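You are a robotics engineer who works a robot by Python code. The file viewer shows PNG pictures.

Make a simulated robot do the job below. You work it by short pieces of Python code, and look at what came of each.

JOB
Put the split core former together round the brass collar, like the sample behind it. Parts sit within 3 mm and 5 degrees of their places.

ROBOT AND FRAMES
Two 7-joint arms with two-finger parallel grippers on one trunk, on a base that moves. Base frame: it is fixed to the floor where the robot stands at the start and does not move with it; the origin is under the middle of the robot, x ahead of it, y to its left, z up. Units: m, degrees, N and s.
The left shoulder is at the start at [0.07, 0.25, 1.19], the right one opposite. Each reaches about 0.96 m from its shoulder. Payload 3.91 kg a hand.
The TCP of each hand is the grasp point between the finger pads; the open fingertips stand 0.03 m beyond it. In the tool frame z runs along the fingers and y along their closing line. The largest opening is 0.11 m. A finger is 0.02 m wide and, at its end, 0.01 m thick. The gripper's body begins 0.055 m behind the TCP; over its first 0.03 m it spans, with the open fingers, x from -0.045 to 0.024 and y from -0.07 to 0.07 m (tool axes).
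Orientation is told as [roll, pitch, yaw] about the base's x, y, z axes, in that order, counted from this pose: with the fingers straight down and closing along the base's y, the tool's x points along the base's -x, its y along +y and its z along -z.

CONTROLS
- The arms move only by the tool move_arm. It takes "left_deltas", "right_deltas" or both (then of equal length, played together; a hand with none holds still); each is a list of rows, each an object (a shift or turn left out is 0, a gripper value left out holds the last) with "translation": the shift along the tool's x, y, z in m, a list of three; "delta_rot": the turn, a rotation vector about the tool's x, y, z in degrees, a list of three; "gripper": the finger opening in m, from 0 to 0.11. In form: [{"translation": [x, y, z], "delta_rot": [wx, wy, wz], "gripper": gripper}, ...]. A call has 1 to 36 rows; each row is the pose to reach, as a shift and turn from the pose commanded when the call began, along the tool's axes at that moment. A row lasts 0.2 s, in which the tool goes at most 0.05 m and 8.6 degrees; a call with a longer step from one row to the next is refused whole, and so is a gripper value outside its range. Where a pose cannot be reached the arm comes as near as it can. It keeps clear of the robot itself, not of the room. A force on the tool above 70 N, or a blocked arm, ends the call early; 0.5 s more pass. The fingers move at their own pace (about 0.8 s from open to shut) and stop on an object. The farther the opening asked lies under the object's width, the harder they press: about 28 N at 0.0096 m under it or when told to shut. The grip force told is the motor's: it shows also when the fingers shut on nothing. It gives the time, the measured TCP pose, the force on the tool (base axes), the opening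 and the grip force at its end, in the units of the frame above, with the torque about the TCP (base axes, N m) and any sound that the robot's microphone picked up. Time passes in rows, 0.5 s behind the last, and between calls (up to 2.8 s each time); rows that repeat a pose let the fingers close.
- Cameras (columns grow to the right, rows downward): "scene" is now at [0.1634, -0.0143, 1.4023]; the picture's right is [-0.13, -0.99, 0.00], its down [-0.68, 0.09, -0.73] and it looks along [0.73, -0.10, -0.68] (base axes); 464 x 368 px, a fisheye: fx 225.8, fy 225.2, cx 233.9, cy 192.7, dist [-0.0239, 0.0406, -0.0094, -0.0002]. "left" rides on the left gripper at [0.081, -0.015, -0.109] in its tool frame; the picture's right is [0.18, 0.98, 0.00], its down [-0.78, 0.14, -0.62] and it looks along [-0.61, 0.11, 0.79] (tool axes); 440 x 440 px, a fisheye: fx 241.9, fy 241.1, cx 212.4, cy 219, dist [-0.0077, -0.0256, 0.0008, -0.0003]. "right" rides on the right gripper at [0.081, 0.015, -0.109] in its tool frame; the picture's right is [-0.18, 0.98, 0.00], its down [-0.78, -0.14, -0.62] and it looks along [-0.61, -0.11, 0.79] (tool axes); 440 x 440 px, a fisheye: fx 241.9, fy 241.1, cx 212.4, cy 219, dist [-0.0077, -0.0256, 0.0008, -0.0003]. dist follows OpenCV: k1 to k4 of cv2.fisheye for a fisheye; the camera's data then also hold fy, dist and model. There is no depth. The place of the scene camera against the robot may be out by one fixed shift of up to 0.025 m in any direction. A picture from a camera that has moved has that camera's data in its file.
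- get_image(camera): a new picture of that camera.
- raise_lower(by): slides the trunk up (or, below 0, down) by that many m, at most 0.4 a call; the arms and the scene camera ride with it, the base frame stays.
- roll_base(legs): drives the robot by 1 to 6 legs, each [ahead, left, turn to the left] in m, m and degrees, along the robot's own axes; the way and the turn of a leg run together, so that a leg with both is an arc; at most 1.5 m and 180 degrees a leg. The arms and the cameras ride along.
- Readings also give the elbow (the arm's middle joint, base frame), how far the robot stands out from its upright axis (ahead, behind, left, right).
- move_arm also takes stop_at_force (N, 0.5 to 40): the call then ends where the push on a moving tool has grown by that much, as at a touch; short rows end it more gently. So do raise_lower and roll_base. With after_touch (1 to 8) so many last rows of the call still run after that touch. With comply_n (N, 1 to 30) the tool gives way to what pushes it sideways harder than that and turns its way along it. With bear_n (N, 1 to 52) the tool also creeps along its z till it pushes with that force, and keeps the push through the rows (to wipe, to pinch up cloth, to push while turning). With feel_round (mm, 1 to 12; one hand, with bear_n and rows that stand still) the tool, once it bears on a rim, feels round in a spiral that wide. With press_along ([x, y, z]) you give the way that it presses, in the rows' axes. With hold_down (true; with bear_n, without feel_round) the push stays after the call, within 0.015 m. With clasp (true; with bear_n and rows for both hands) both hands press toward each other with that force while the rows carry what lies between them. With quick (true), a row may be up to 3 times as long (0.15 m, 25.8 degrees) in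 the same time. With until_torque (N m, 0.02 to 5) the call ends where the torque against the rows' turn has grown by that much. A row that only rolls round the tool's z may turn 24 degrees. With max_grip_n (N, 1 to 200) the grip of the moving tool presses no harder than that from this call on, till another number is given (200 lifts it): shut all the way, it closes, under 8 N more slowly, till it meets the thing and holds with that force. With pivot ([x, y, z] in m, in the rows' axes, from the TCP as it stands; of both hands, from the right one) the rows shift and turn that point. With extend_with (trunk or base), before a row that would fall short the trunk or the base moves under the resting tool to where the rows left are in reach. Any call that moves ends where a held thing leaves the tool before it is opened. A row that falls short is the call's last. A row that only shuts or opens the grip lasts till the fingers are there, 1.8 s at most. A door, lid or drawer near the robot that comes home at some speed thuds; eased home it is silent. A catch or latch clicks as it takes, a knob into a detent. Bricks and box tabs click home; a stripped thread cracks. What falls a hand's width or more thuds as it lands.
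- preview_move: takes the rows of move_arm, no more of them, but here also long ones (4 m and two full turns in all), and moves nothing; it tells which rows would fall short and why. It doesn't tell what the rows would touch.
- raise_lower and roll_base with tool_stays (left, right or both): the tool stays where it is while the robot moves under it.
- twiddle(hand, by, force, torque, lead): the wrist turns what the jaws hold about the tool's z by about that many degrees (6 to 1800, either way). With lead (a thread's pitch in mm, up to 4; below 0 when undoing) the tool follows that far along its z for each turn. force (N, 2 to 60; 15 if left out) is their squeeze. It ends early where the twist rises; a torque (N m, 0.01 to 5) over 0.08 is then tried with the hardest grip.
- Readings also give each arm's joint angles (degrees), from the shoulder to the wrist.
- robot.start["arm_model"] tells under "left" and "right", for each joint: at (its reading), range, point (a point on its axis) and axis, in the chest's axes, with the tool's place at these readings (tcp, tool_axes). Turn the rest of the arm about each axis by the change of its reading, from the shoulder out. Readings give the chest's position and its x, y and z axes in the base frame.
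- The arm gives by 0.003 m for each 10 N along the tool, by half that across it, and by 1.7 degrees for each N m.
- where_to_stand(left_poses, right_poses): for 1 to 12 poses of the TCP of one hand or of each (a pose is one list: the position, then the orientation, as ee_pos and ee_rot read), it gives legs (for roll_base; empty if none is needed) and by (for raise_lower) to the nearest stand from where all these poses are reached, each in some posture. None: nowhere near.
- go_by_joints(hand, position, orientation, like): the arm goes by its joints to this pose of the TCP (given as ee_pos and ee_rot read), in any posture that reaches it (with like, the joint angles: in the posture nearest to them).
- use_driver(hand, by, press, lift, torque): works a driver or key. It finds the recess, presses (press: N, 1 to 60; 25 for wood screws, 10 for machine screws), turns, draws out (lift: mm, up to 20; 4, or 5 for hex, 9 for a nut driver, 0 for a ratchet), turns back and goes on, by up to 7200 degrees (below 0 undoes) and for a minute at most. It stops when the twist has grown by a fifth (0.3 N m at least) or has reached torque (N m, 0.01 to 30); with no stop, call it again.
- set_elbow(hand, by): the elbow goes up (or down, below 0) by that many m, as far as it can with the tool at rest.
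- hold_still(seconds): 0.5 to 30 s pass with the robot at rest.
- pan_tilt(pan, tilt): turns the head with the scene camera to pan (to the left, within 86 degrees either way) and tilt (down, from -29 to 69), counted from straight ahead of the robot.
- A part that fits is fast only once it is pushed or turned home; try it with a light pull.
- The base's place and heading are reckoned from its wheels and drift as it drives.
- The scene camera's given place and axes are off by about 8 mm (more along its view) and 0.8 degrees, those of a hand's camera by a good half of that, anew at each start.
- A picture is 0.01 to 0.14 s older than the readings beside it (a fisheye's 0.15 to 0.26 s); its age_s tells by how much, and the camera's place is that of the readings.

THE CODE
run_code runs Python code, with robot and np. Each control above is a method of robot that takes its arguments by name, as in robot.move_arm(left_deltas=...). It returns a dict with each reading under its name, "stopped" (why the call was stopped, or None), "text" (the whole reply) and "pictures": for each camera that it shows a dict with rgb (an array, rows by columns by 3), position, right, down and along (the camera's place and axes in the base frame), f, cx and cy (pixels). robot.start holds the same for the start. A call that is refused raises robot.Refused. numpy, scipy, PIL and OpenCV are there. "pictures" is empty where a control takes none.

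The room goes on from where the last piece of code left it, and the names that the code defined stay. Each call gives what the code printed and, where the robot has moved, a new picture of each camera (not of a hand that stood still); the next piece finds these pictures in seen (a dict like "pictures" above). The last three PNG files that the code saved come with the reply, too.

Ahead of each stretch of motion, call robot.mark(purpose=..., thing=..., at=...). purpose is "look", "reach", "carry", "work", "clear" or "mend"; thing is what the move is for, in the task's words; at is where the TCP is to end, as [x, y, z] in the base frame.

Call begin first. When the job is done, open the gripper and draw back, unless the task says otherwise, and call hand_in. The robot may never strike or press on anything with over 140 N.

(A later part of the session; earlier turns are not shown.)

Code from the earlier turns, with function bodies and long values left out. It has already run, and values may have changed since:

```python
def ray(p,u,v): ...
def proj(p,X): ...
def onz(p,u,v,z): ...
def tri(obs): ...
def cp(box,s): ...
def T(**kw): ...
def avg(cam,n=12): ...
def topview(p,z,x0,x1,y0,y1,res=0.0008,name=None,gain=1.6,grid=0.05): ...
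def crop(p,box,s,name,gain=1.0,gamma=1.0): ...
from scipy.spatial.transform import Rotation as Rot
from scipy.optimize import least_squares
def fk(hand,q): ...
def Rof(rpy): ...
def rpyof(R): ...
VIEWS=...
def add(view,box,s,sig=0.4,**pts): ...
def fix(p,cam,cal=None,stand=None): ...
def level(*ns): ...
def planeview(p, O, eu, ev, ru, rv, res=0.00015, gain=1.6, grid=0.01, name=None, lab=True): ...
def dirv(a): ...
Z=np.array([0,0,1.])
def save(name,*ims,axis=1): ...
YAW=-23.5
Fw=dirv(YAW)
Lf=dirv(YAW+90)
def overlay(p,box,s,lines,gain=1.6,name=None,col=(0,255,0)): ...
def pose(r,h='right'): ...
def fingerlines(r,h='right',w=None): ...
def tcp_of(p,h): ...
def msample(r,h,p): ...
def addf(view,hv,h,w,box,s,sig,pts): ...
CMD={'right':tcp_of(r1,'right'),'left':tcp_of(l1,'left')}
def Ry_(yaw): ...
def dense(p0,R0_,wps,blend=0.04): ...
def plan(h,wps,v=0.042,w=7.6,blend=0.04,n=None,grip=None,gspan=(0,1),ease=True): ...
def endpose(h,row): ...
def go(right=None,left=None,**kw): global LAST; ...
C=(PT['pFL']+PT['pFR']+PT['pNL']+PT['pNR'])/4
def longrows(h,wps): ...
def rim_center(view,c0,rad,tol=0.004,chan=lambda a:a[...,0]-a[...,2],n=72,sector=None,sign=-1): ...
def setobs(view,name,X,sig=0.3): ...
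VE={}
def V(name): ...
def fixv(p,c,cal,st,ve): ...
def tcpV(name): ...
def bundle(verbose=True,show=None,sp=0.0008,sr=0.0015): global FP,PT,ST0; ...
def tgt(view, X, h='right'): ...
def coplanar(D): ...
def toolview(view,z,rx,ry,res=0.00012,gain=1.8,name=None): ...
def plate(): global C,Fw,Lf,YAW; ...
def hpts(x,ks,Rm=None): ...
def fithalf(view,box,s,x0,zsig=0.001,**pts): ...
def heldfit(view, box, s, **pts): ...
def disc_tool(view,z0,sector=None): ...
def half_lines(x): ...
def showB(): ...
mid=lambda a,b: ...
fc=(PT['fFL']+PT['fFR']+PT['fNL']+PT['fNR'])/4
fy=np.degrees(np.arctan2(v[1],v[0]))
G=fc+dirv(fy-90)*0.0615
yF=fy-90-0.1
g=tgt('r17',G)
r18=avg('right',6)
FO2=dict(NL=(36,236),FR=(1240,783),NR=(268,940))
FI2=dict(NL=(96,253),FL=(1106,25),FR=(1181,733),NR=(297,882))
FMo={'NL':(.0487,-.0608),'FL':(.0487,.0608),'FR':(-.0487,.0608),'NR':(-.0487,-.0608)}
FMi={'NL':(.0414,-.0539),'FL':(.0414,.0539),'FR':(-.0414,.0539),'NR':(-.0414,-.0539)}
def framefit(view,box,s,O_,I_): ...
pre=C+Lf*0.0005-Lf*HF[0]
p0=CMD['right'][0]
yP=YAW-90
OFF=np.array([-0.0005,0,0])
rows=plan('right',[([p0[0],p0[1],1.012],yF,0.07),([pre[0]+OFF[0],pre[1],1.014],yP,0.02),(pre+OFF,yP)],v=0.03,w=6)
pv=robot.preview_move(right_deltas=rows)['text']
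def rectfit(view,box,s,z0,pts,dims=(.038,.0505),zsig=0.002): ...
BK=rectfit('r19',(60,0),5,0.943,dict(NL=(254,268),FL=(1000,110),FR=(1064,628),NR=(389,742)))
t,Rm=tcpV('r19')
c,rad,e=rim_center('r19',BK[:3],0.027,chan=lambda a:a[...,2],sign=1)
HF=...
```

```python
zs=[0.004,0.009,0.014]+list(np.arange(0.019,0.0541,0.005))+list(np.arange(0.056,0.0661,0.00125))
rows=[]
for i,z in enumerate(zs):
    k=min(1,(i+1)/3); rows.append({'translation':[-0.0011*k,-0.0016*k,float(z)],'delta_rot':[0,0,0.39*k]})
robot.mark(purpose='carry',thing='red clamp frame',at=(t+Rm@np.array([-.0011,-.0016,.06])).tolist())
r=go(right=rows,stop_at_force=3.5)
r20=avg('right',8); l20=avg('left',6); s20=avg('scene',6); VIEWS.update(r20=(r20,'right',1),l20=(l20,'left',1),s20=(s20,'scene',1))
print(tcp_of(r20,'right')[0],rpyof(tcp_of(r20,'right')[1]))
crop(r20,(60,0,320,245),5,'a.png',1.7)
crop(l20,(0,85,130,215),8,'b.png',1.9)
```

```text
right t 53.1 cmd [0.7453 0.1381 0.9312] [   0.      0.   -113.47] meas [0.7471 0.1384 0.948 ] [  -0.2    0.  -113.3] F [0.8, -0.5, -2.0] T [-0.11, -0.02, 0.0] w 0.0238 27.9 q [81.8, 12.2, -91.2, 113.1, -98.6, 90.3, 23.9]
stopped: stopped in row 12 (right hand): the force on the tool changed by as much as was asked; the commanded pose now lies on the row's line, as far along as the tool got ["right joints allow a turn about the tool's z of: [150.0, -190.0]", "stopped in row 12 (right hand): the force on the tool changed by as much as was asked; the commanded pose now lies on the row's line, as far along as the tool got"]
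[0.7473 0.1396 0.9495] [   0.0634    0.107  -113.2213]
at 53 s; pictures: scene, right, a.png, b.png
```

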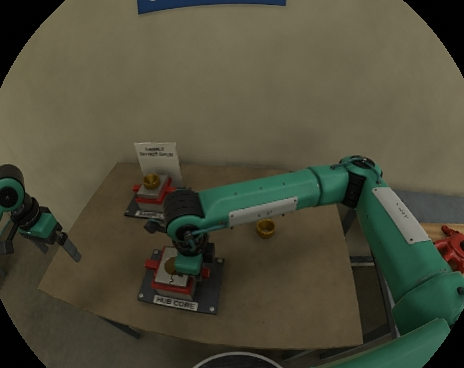

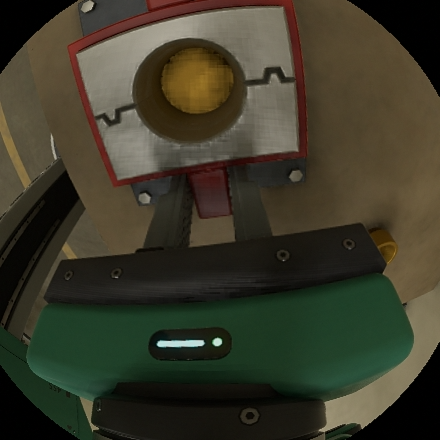

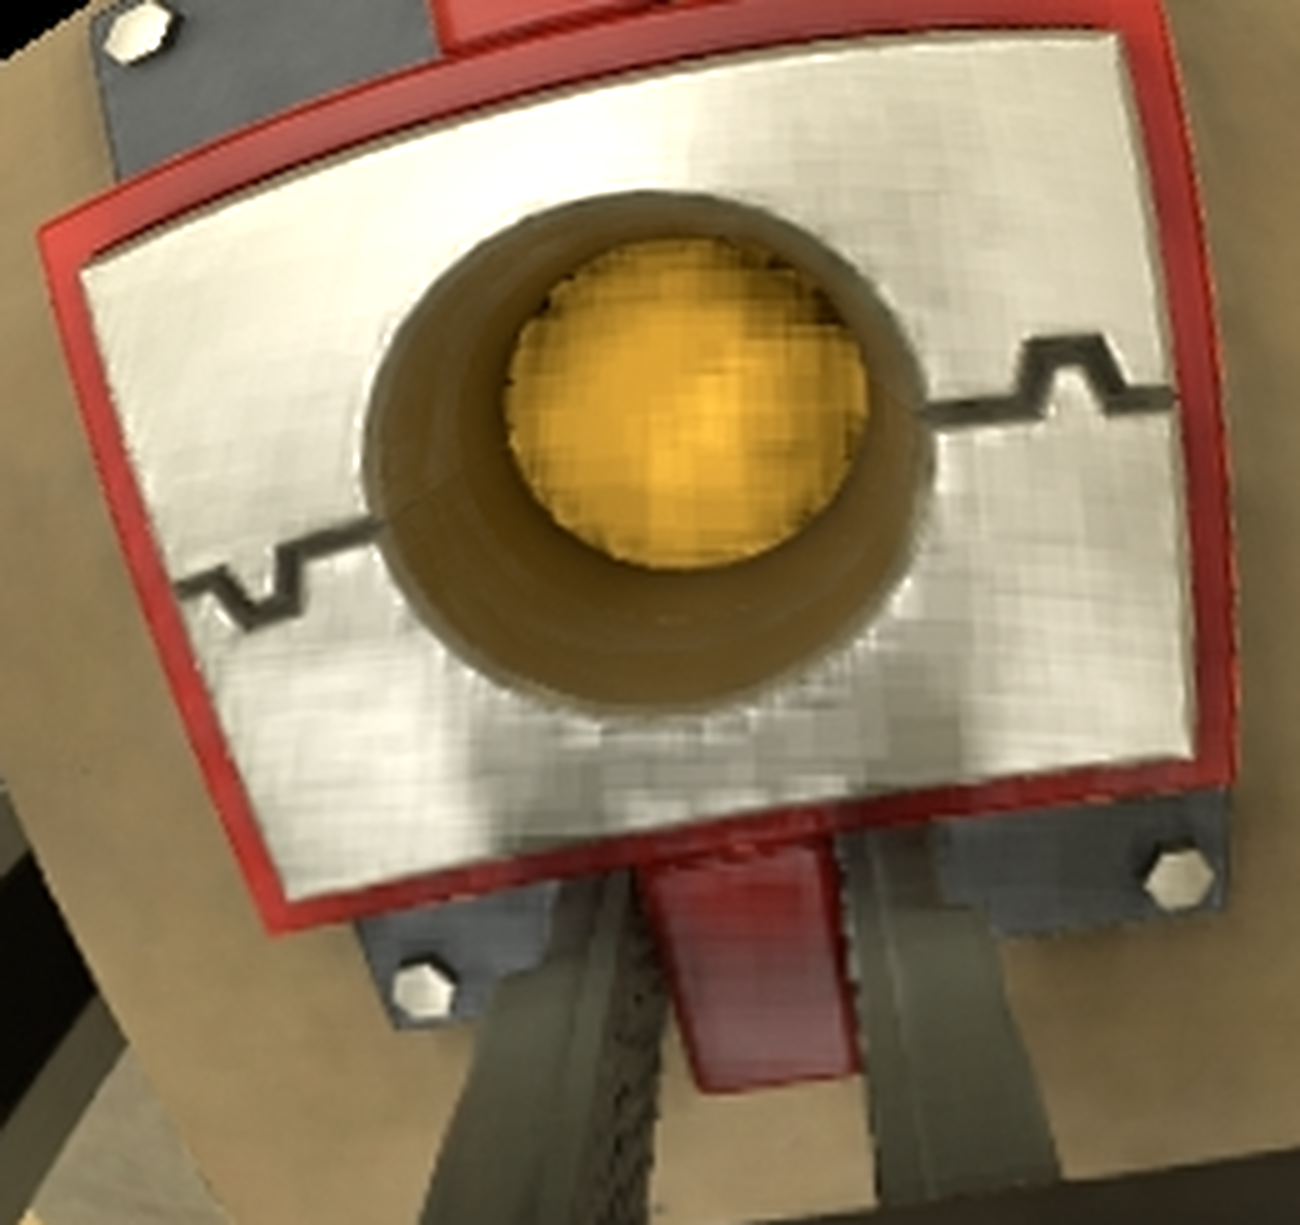

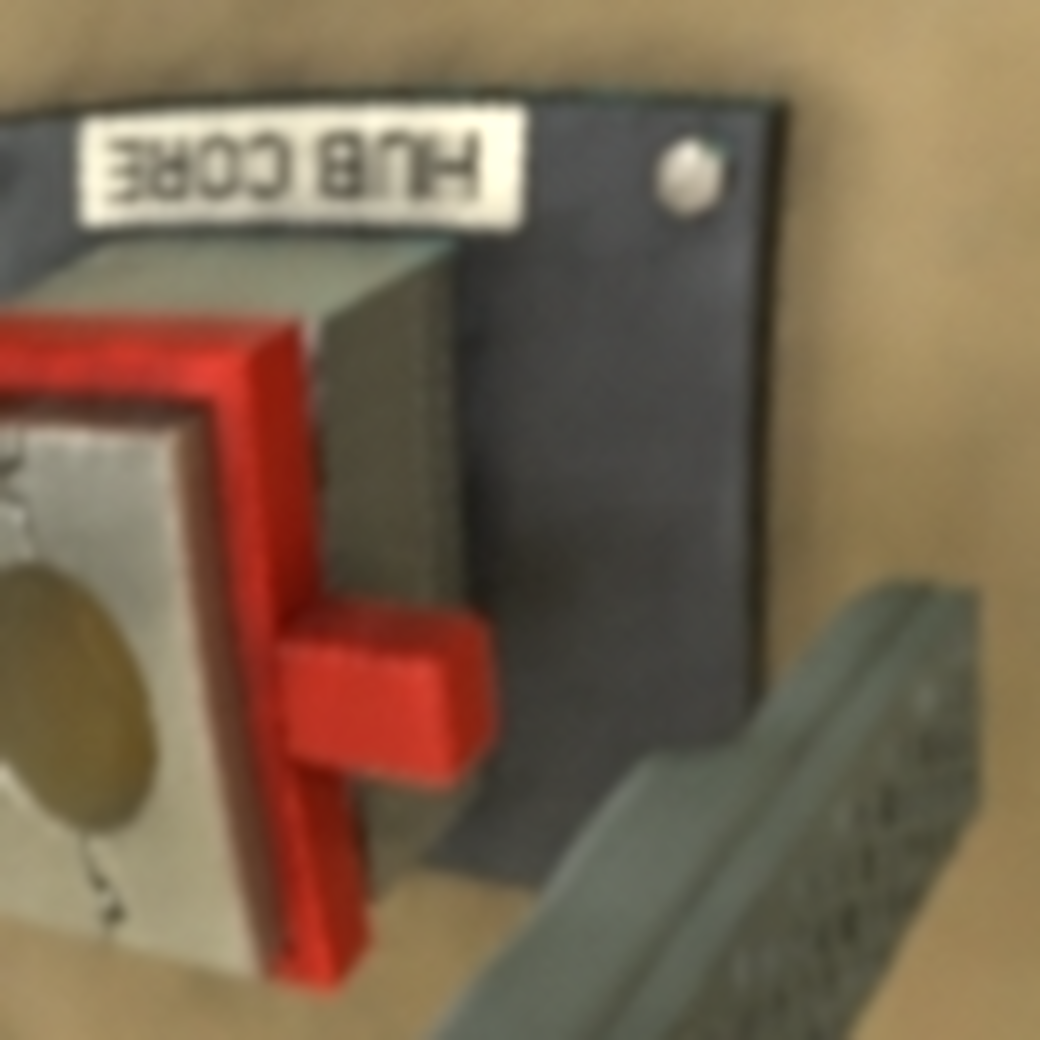

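```python
add('r20',(60,0),5,0.4,pNL=(137,33),pNR=(422,992),pFR=(1178,879))
add('r19',(60,0),5,0.4,pNL=(245,67))
bundle(verbose=False); plate(); print(VE['r19'],VE['r20'])
BK=rectfit('r20',(60,0),5,0.943,dict(NL=(79,271),FL=(1121,34),FR=(1195,760),NR=(284,903)))
t,Rm=tcpV('r20')
c,rad,e=rim_center('r20',BK[:3],0.027,chan=lambda a:a[...,2],sign=1); print('bore',c,rad,e,(Rm.T@(c-t)*1000).round(1))
HF=framefit('r20',(60,0),5,dict(NL=(36,236),FR=(1238,781),NR=(269,939)),dict(FL=(1105,26)))
O=C-Fw*0.0608; O2=C+Lf*0.0487
CS=(PT['sNL']+PT['sFR'])/2; CS[2]=C[2]; print(CS)
save('a.png',planeview(V('l20'),O,-Lf,Z,(-.07,.07),(-.01,.1),res=0.00022,gain=1.8),planeview(V('l20'),O2,-Fw,Z,(-.07,.07),(-.01,.1),res=0.00022,gain=1.8))
save('b.png',planeview(V('r7'),CS-Fw*0.0608,-Lf,Z,(-.03,.07),(-.01,.1),res=0.00022,gain=1.8),planeview(V('r7'),CS-Lf*0.0487,Fw,Z,(-.07,.02),(-.01,.1),res=0.00022,gain=1.8),planeview(V('l1'),CS-Fw*0.0608,-Lf,Z,(-.06,.06),(-.01,.1),res=0.00022,gain=1.8))
```

```text
C [0.7711 0.1939 0.8629] YAW -23.096085974879315
[ 0.0004  0.0004  0.0001  0.0003 -0.0002 -0.0003] [ 0.0001 -0.0006 -0.     -0.0001 -0.      0.0003]
block [  0.772    0.1939   0.9441 -23.3161   0.0385   0.0505] in tool [60.1  0.9  5.5] yaw rel tool -0.1134351208714861 res [-0.5 -0.4  0.1  0.5 -0.2 -0.4  0.4  0.3]
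bore [0.7719 0.1939 0.9441] 0.027057549168429586 9.647274667009577e-05 [60.1  0.9  5.5]
frame in tool [60.6 -0.  17.9] [-0.12 -0.19 -0.26] res [-0.4 -0.7  0.1  0.4  0.6  0.  -0.5  0.2]
[1.1027 0.2356 0.8629]
at 53 s; pictures: a.png, b.png
```

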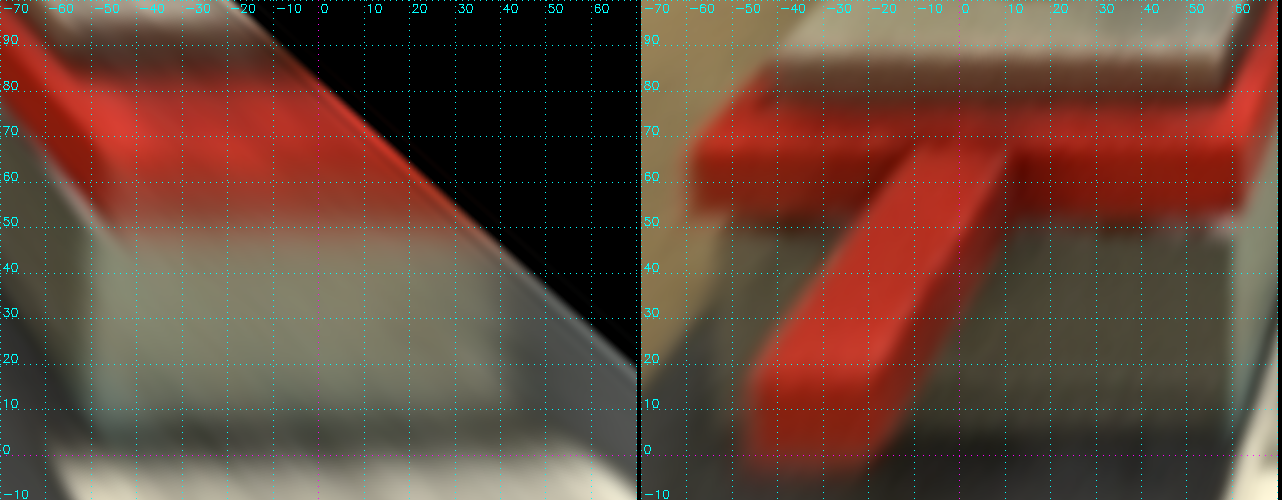

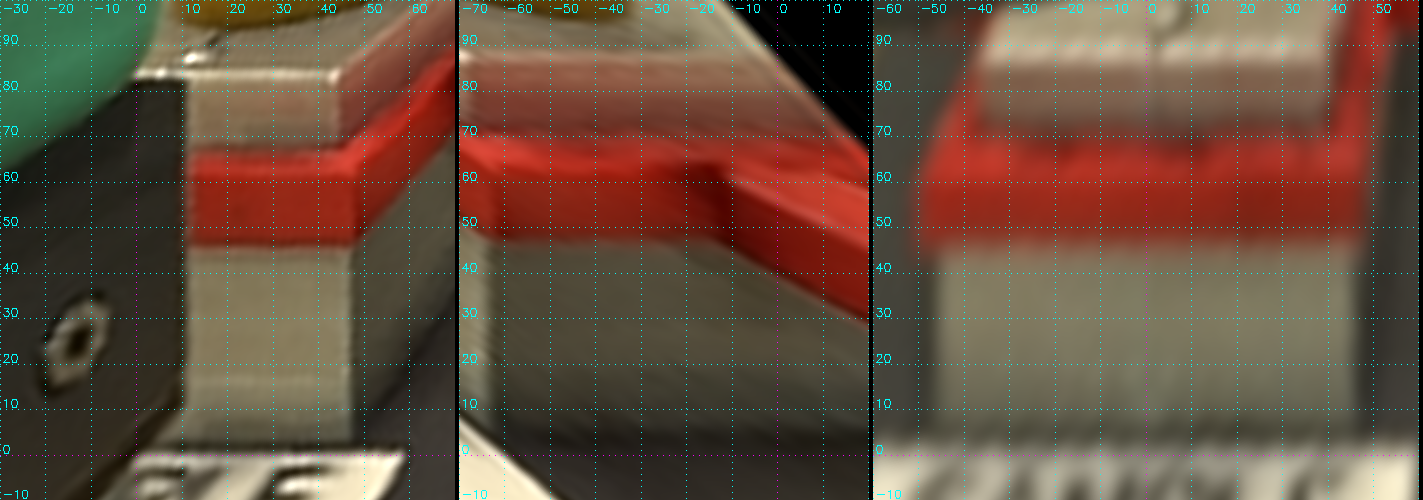

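```python
zs=list(np.arange(0.0008,0.0121,0.0011))
rows=[]
for i,z in enumerate(zs):
    k=min(1,(i+1)/2); rows.append({'translation':[-0.0004*k,0.0006*k,float(z)],'delta_rot':[0,0,0.25*k]})
robot.mark(purpose='work',thing='red clamp frame',at=(t+Rm@np.array([-.0004,.0006,.0075])).tolist())
r=go(right=rows,stop_at_force=7)
r21=avg('right',8); l21=avg('left',6); VIEWS.update(r21=(r21,'right',1),l21=(l21,'left',1))
print(tcp_of(r21,'right')[0],rpyof(tcp_of(r21,'right')[1]))
crop(r21,(60,0,320,245),5,'a.png',1.7)
save('b.png',planeview(V('l21'),O,-Lf,Z,(-.07,.07),(-.01,.1),res=0.00022,gain=1.8),planeview(V('l21'),O2,-Fw,Z,(-.07,.07),(-.01,.1),res=0.00022,gain=1.8))
```

```text
right t 56.0 cmd [0.7475 0.1378 0.9362] [  -0.2    -0.   -113.55] meas [0.7464 0.14   0.9412] [  -0.1    0.3 -113.1] F [-0.1, -0.1, 0.0] T [-0.14, -0.09, 0.02] w 0.0238 27.9 q [81.2, 12.3, -91.7, 112.9, -99.5, 89.7, 23.6]
stopped: stopped in row 11 (right hand): the force on the tool changed by as much as was asked; the commanded pose now lies on the row's line, as far along as the tool got ["right joints allow a turn about the tool's z of: [150.0, -190.0]", "stopped in row 11 (right hand): the force on the tool changed by as much as was asked; the commanded pose now lies on the row's line, as far along as the tool got"]
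[0.7467 0.1398 0.9423] [  -0.1059    0.298  -113.1063]
at 56 s; pictures: scene, right, a.png, b.png
```

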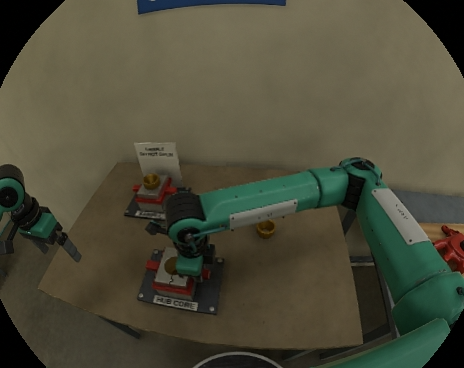

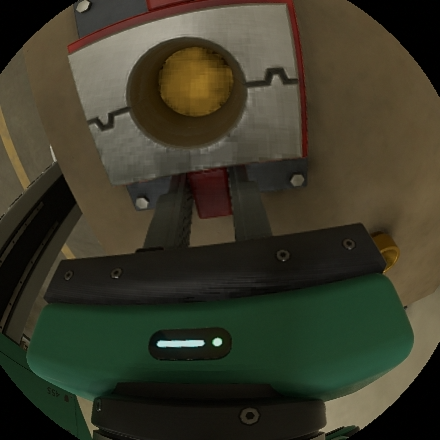

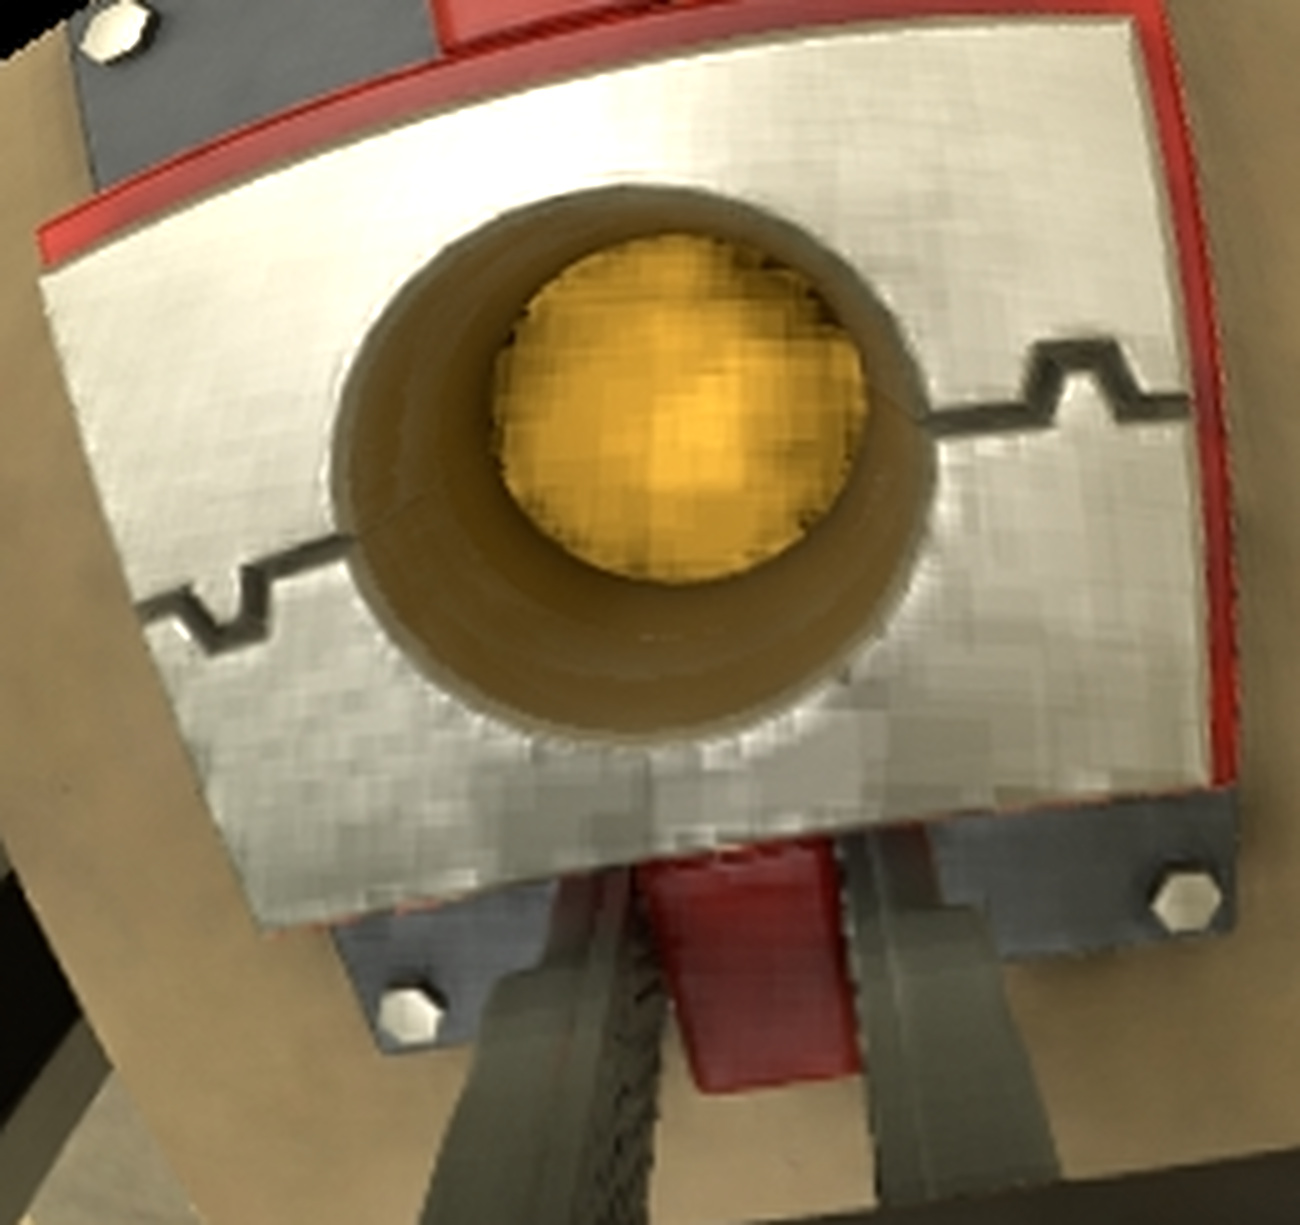

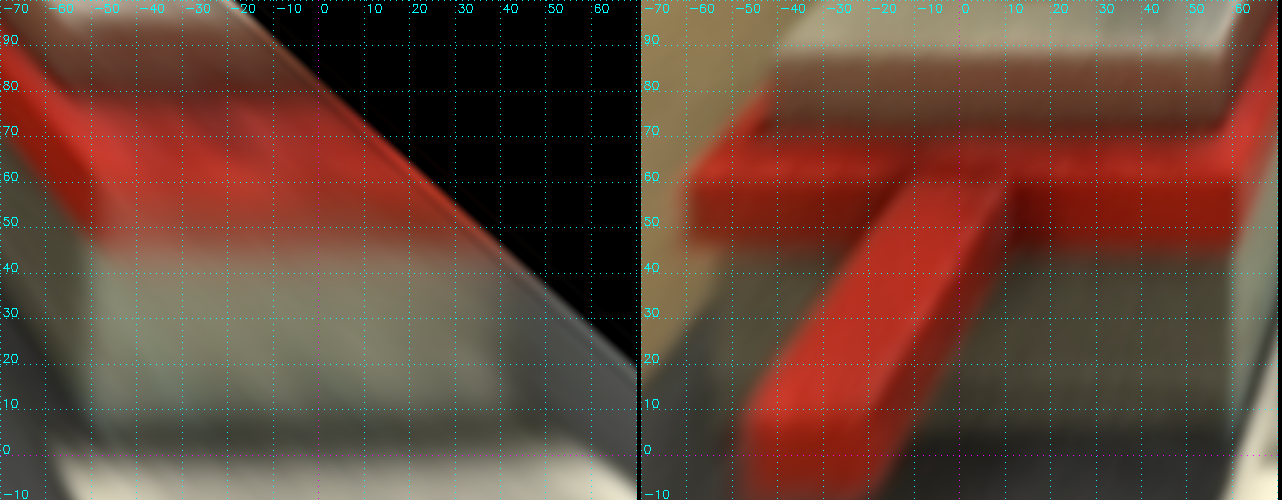

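```python
robot.mark(purpose='clear',thing='red clamp frame',at=(CMD['right'][0]+Z*0.03).tolist())
r=go(right=[{'translation':[0,0,0],'gripper':0.046}])
fn=PT['fun'].copy(); preU=np.array([fn[0],fn[1],0.935]); yU=-113.1
p0=CMD['right'][0]
rows=plan('right',[(p0+[0,0,0.036],yU,0.016),(preU+Z*0.035,yU,0.03),(preU,yU)],v=0.04,grip=0.085,gspan=(0.3,1))
pv=robot.preview_move(right_deltas=rows)['text']; print(len(rows),pv,[('gripper' in x, np.round(x['translation'],3).tolist()) for x in rows])
if 'every row' in pv and not r['stopped'] and r['right_gripper_width']>0.04:
    robot.mark(purpose='reach',thing='brass funnel',at=preU.tolist())
    r=go(right=rows)
    r22=avg('right',8); s22=avg('scene',8); l22=avg('left',6); VIEWS.update(r22=(r22,'right',1),s22=(s22,'scene',1),l22=(l22,'left',1))
    print(tcp_of(r22,'right')[0],rpyof(tcp_of(r22,'right')[1]))
    crop(r22,(130,90,300,230),7,'a.png',1.7)
    crop(s22,(120,160,235,320),7,'b.png',2)
    save('c.png',planeview(V('l22'),O2,-Fw,Z,(-.07,.07),(-.01,.1),res=0.00022,gain=1.8),planeview(V('s22'),C+Z*0.061,-Lf,Fw,(-.1,.1),(-.08,.08),res=0.0003,gain=2))
```

```text
right t 56.6 cmd [0.7464 0.14   0.9412] [  -0.1    0.3 -113.1] meas [0.7462 0.1403 0.9414] [  -0.2    0.2 -113.7] F [0.4, -0.3, 0.5] T [0.01, -0.01, 0.02] w 0.0455 0.1 q [81.2, 12.3, -91.7, 112.8, -99.5, 89.8, 24.1]
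stopped: None ["right joints allow a turn about the tool's z of: [150.0, -190.0]"]
10 every row is in reach [(False, [0.0, -0.0, -0.015]), (False, [-0.01, 0.012, -0.036]), (True, [-0.034, 0.042, -0.035]), (True, [-0.058, 0.071, -0.034]), (True, [-0.083, 0.101, -0.033]), (True, [-0.107, 0.13, -0.032]), (True, [-0.131, 0.16, -0.031]), (True, [-0.155, 0.189, -0.028]), (True, [-0.164, 0.2, -0.008]), (True, [-0.165, 0.2, 0.005])]
right t 59.0 cmd [ 0.866  -0.0899  0.935 ] [   0.     0.  -113.1] meas [ 0.8638 -0.0932  0.9363] [   0.1   -0.3 -113.7] F [-0.4, 0.3, 0.0] T [0.0, 0.01, -0.01] w 0.0847 0.0 q [81.1, 37.9, -88.9, 102.9, -98.1, 87.4, -11.6]
stopped: None ["right joints allow a turn about the tool's z of: [180.0, -160.0]"]
[ 0.865  -0.0921  0.9344] [   0.0939   -0.2686 -113.6649]
at 59 s; pictures: scene, right, a.png, b.png, c.png
```

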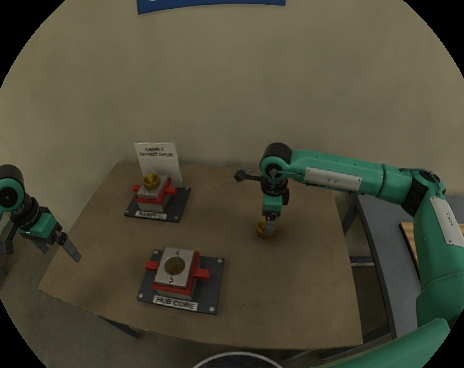

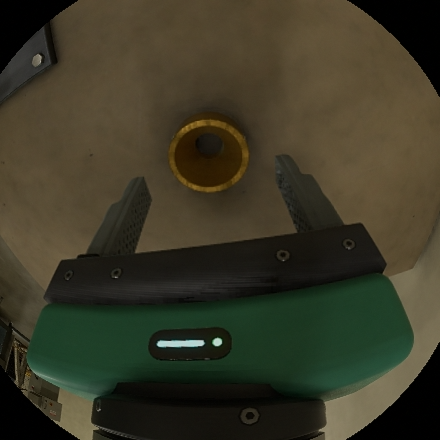

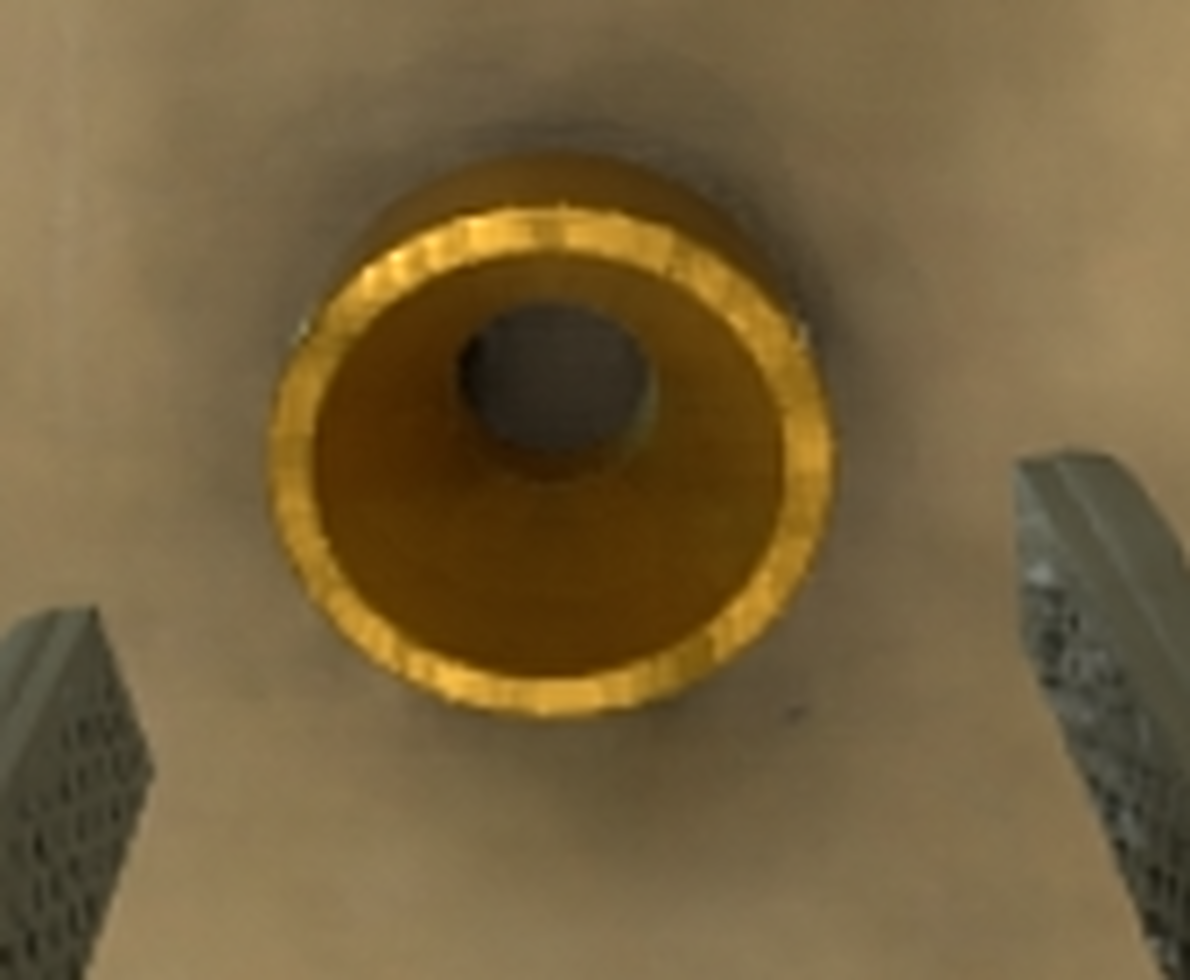

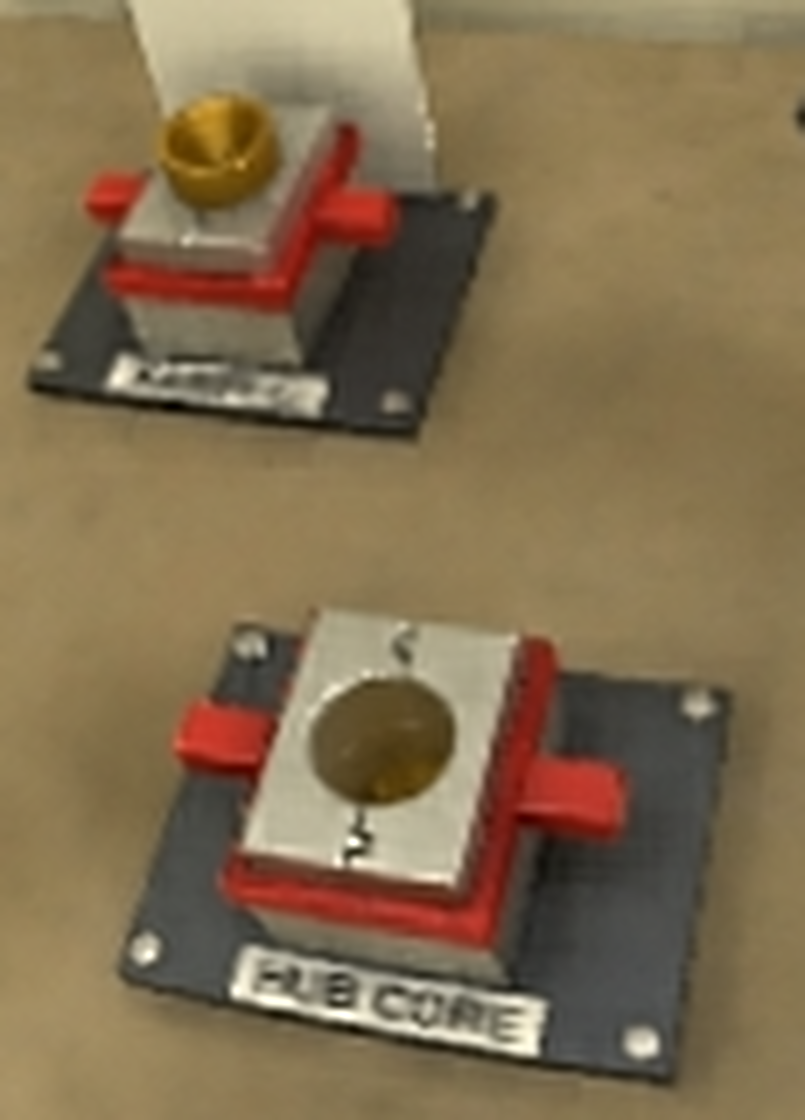

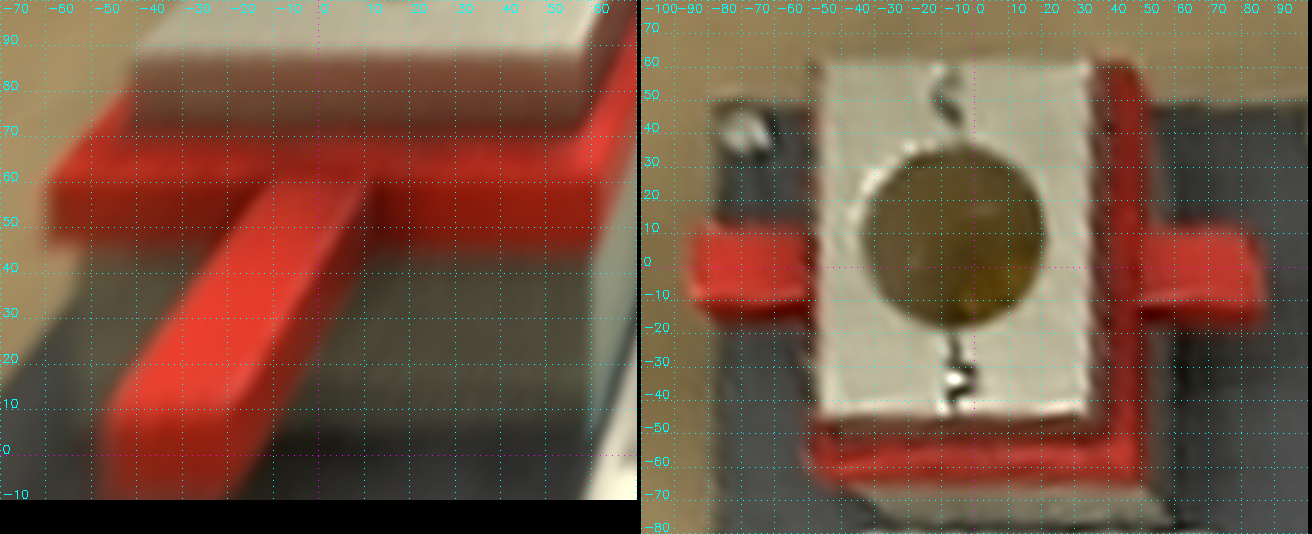

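```python
t,Rm=tcpV('r22')
red=lambda a:a[...,0]+a[...,1]
for v in ('r1','r2','r4','r22'):
    print(v,rim_center(v,PT['fun'],0.0248,tol=0.003,chan=red,sign=1))
c,rad,e=rim_center('r22',PT['fun'],0.0248,tol=0.003,chan=red,sign=1); print((Rm.T@(c-t)*1000).round(1))
def circ(c,r_,dz=0): return [np.array(c)+dirv(a)*r_+Z*dz for a in np.linspace(0,360,25)]
a=overlay(V('r22'),(155,100,265,205),6,[circ(c,.0298),circ(c,.0298,-.023),circ(c,.0125,-.034)],gain=1.7)
c3=PT['fun']
b=overlay(V('r3'),(335,10,430,95),7,[circ(c3,.0298),circ(c3,.0298,-.023),circ(c3,.026,-.034)],gain=2)
save('a.png',a,b)
print(PT['sfun'],PT['fun'],PT['d1'])
sf=np.array([CS[0],CS[1],0.944])
overlay(V('r7'),(0,270,60,335),14,[circ(sf,.0298),circ(sf,.0298,.023)],gain=2,name='b.png')
```

```text
r1 (array([ 0.8659, -0.0902,  0.8844]), np.float64(0.02458636495111865), np.float64(0.0003600881341788726))
r2 (array([ 0.8659, -0.0896,  0.8844]), np.float64(0.025044014636048238), np.float64(8.132431364671865e-05))
r4 (array([ 0.8665, -0.0946,  0.8844]), np.float64(0.02502732571583856), np.float64(0.000176556636392761))
r22 (array([ 0.8666, -0.087 ,  0.8844]), np.float64(0.024401138862082478), np.float64(0.00013220207723913663))
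[ 5.6 -0.6 50. ]
[1.0999 0.2336 0.9665] [ 0.866  -0.0899  0.8844] [0.5968 0.0186 0.8506]
at 59 s; pictures: a.png, b.png
```

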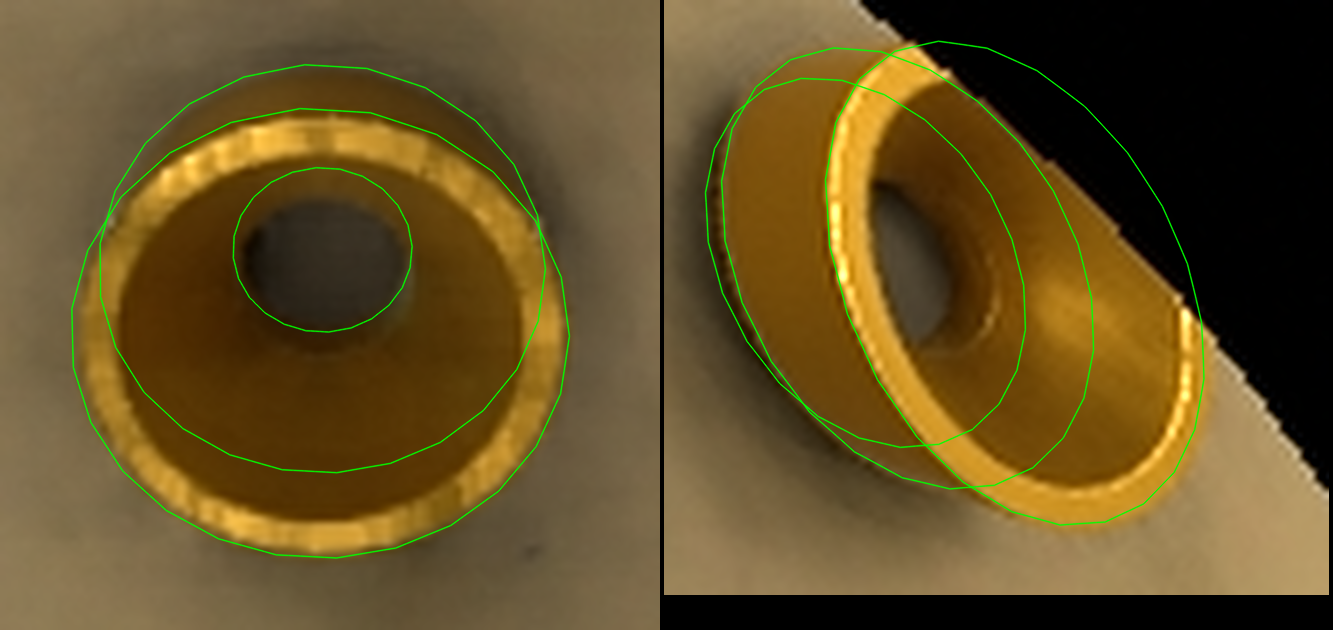

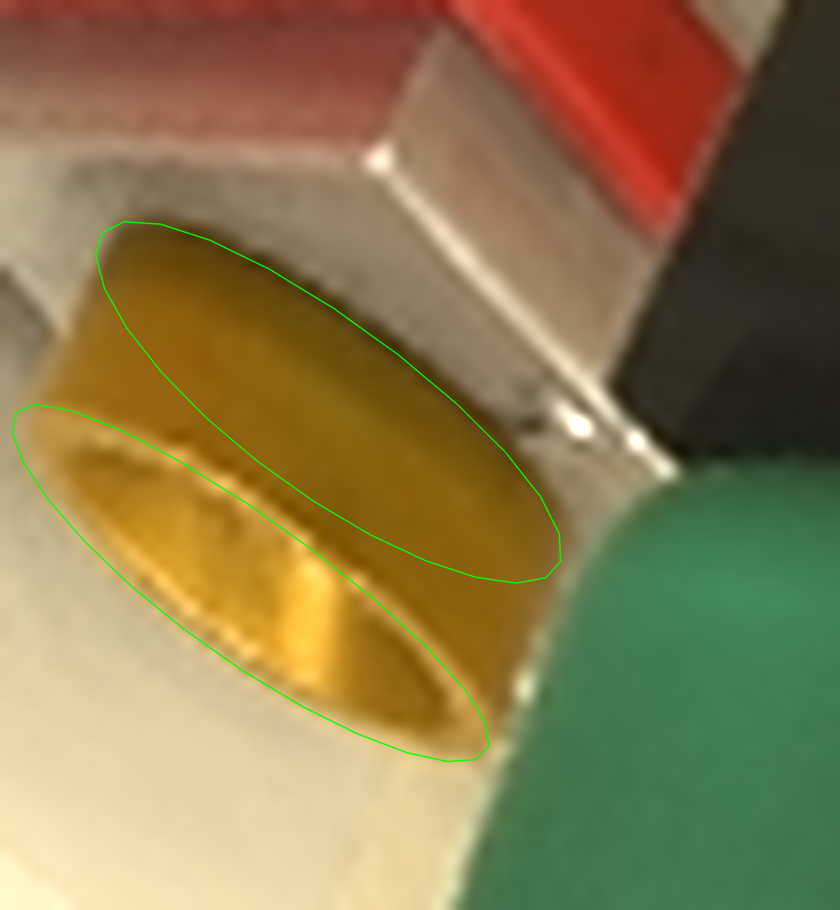

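```python
dl=np.array([0.0042,-0.0009,0.040])
g=CMD['right'][0]+CMD['right'][1]@dl
rows=plan('right',[(g+Z*0.022,yU,0.01),(g,yU)],v=0.018,grip=0.076)
rows+=[dict(rows[-1],gripper=0.0)]
robot.mark(purpose='reach',thing='brass funnel',at=(t+Rm@dl).tolist())
r=go(right=rows)
r23=avg('right',6); VIEWS.update(r23=(r23,'right',1))
t,Rm=tcpV('r23'); print(t,rpyof(Rm))
for z in (0.011,0.013,0.015):
    c,rad,e=rim_center('r23',t+Rm[:,2]*z,0.0248,tol=0.003,chan=red,sign=1); print((Rm.T@(c-t)*1000).round(1),rad,e)
crop(r23,(130,90,300,250),7,'a.png',1.7)
```

```text
right t 61.3 cmd [ 0.8668 -0.0856  0.895 ] [   0.     0.  -113.1] meas [ 0.8664 -0.089   0.8951] [   0.     0.  -113.7] F [0.5, 0.7, -0.1] T [0.06, -0.07, 0.02] w 0.0593 28.1 q [78.5, 36.8, -91.3, 101.1, -100.8, 83.7, -11.6]
stopped: None ["right joints allow a turn about the tool's z of: [200.0, -160.0]"]
[ 0.8667 -0.0887  0.8951] [  -0.0236   -0.0115 -113.6413]
[-1.8 -0.5 11. ] 0.0254103077051726 0.00013685904659857005
[-3.1 -0.7 13. ] 0.02582092709928826 0.00014852282065967205
[-4.3 -1.  15. ] 0.026249975136475406 0.0001613355405239349
at 61 s; pictures: scene, right, a.png
```

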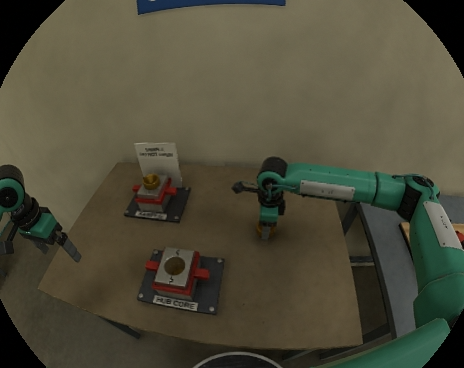

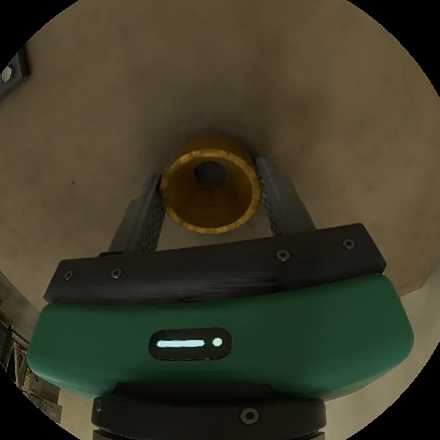

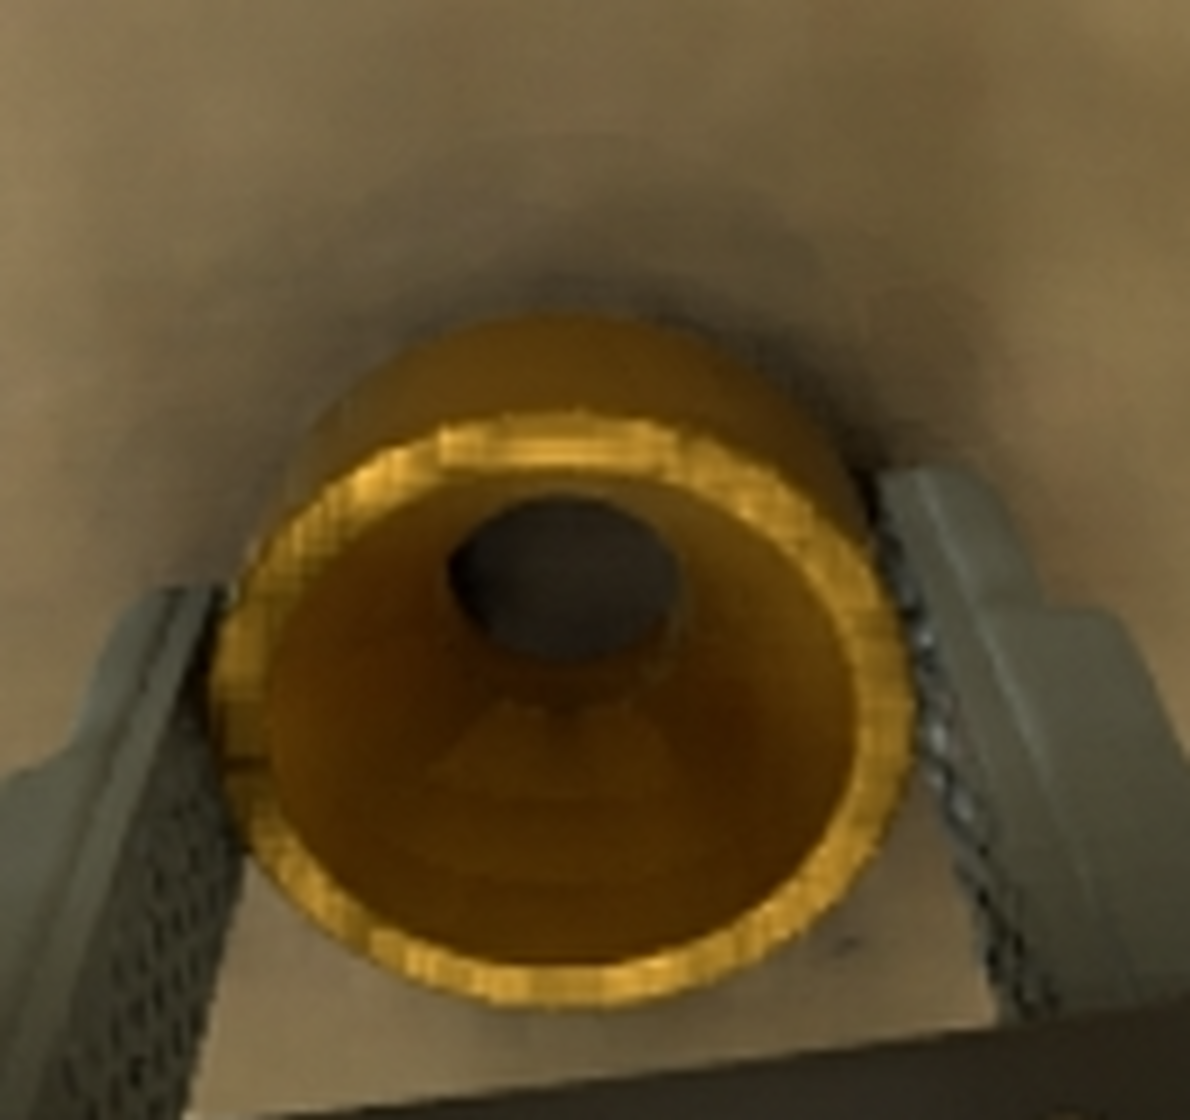

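```python
yellow=lambda a:a[...,0]+0.5*a[...,1]-1.5*a[...,2]
for v,z in (('r22',0.050),('r23',0.0107)):
    t,Rm=tcpV(v); yx=rpyof(Rm)[2]
    c,rad,e=rim_center(v,t+Rm@np.array([0.003 if v=='r22' else -0.002,0,z]),0.0295,tol=0.002,chan=yellow,sector=(yx-100,yx+100)); print(v,(Rm.T@(c-t)*1000).round(1),rad,e)
save('a.png',toolview('r23',0.0107,(-.04,.06),(-.04,.04),res=0.00012,gain=2),toolview('r22',0.05,(-.035,.065),(-.04,.04),res=0.00012,gain=2))
```

```text
r22 [ 5.4 -0.4 50. ] 0.028880877206196254 0.00024664541723959377
r23 [-1.9 -0.1 10.7] 0.029780257256349335 0.00019452968189280148
at 61 s; pictures: a.png
```

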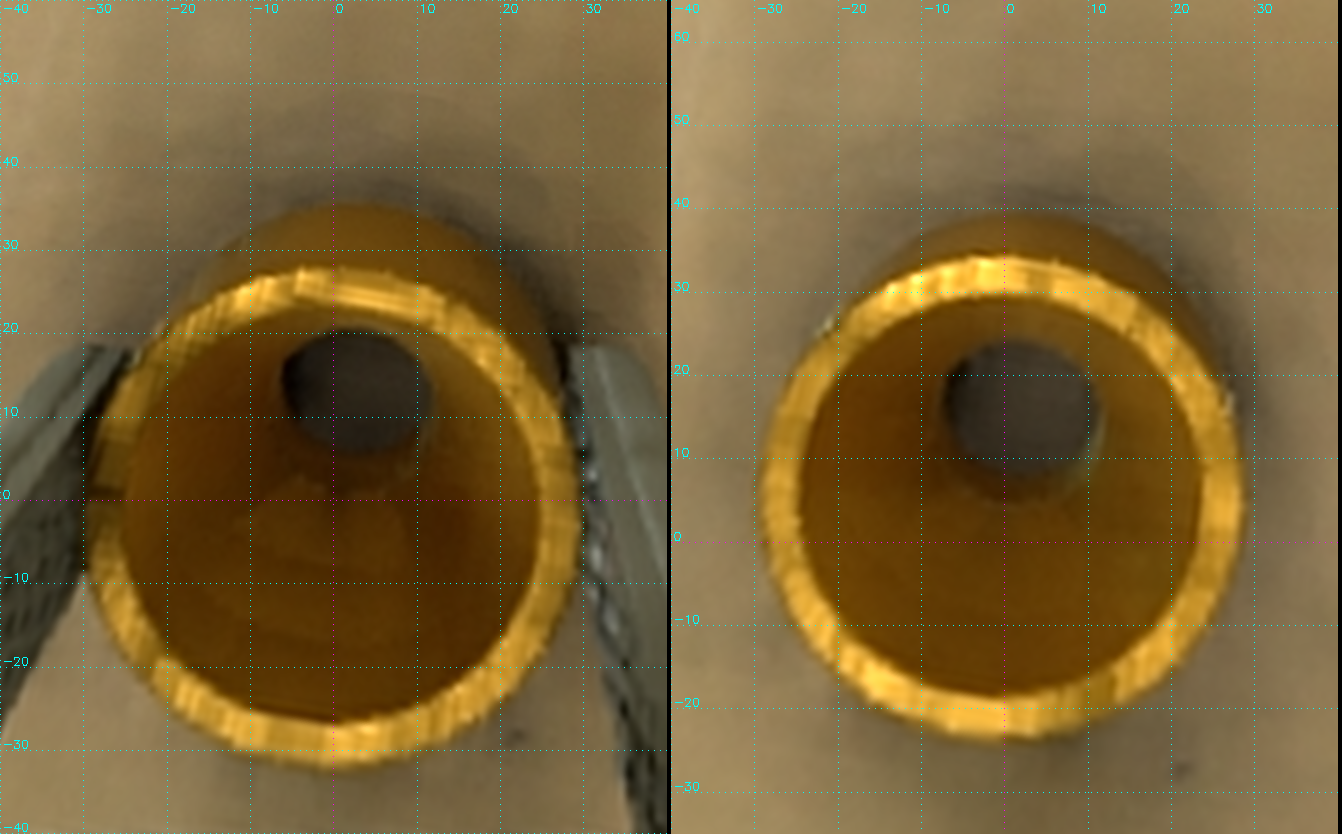

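```python
CMD['right']=((np.array(r['right_ee_pos'])+tcp_of(r23,'right')[0])/2,Rof([0.0,-0.05,-113.65]))
FU=np.array([-0.0018,-0.0002,0.0107])
yP=-113.3
pre=np.array([0.7717,0.1942,0.944+0.012+0.0447])-Ry_(yP)@np.array([FU[0],FU[1],0])
p0=CMD['right'][0]
rows=plan('right',[([p0[0],p0[1],1.012],yP,0.07),([pre[0],pre[1],1.016],yP,0.015),(pre,yP)],v=0.03,w=6)
pv=robot.preview_move(right_deltas=rows)['text']; print(len(rows),pv,pre)
if 'every row' in pv:
    robot.mark(purpose='carry',thing='brass funnel',at=pre.tolist())
    r=go(right=rows)
```

```text
16 every row is in reach [0.7726 0.1958 1.0007]
right t 64.9 cmd [0.7726 0.1958 1.0007] [   0.     0.  -113.3] meas [0.7699 0.1965 0.9995] [  -0.1   -0.2 -113.2] F [-0.4, -0.1, -4.8] T [0.01, 0.04, 0.03] w 0.0593 27.3 q [87.0, 3.4, -87.8, 103.8, -92.5, 92.7, 23.2]
stopped: None ["right joints allow a turn about the tool's z of: [150.0, -190.0]"]
at 65 s; pictures: scene, right
```

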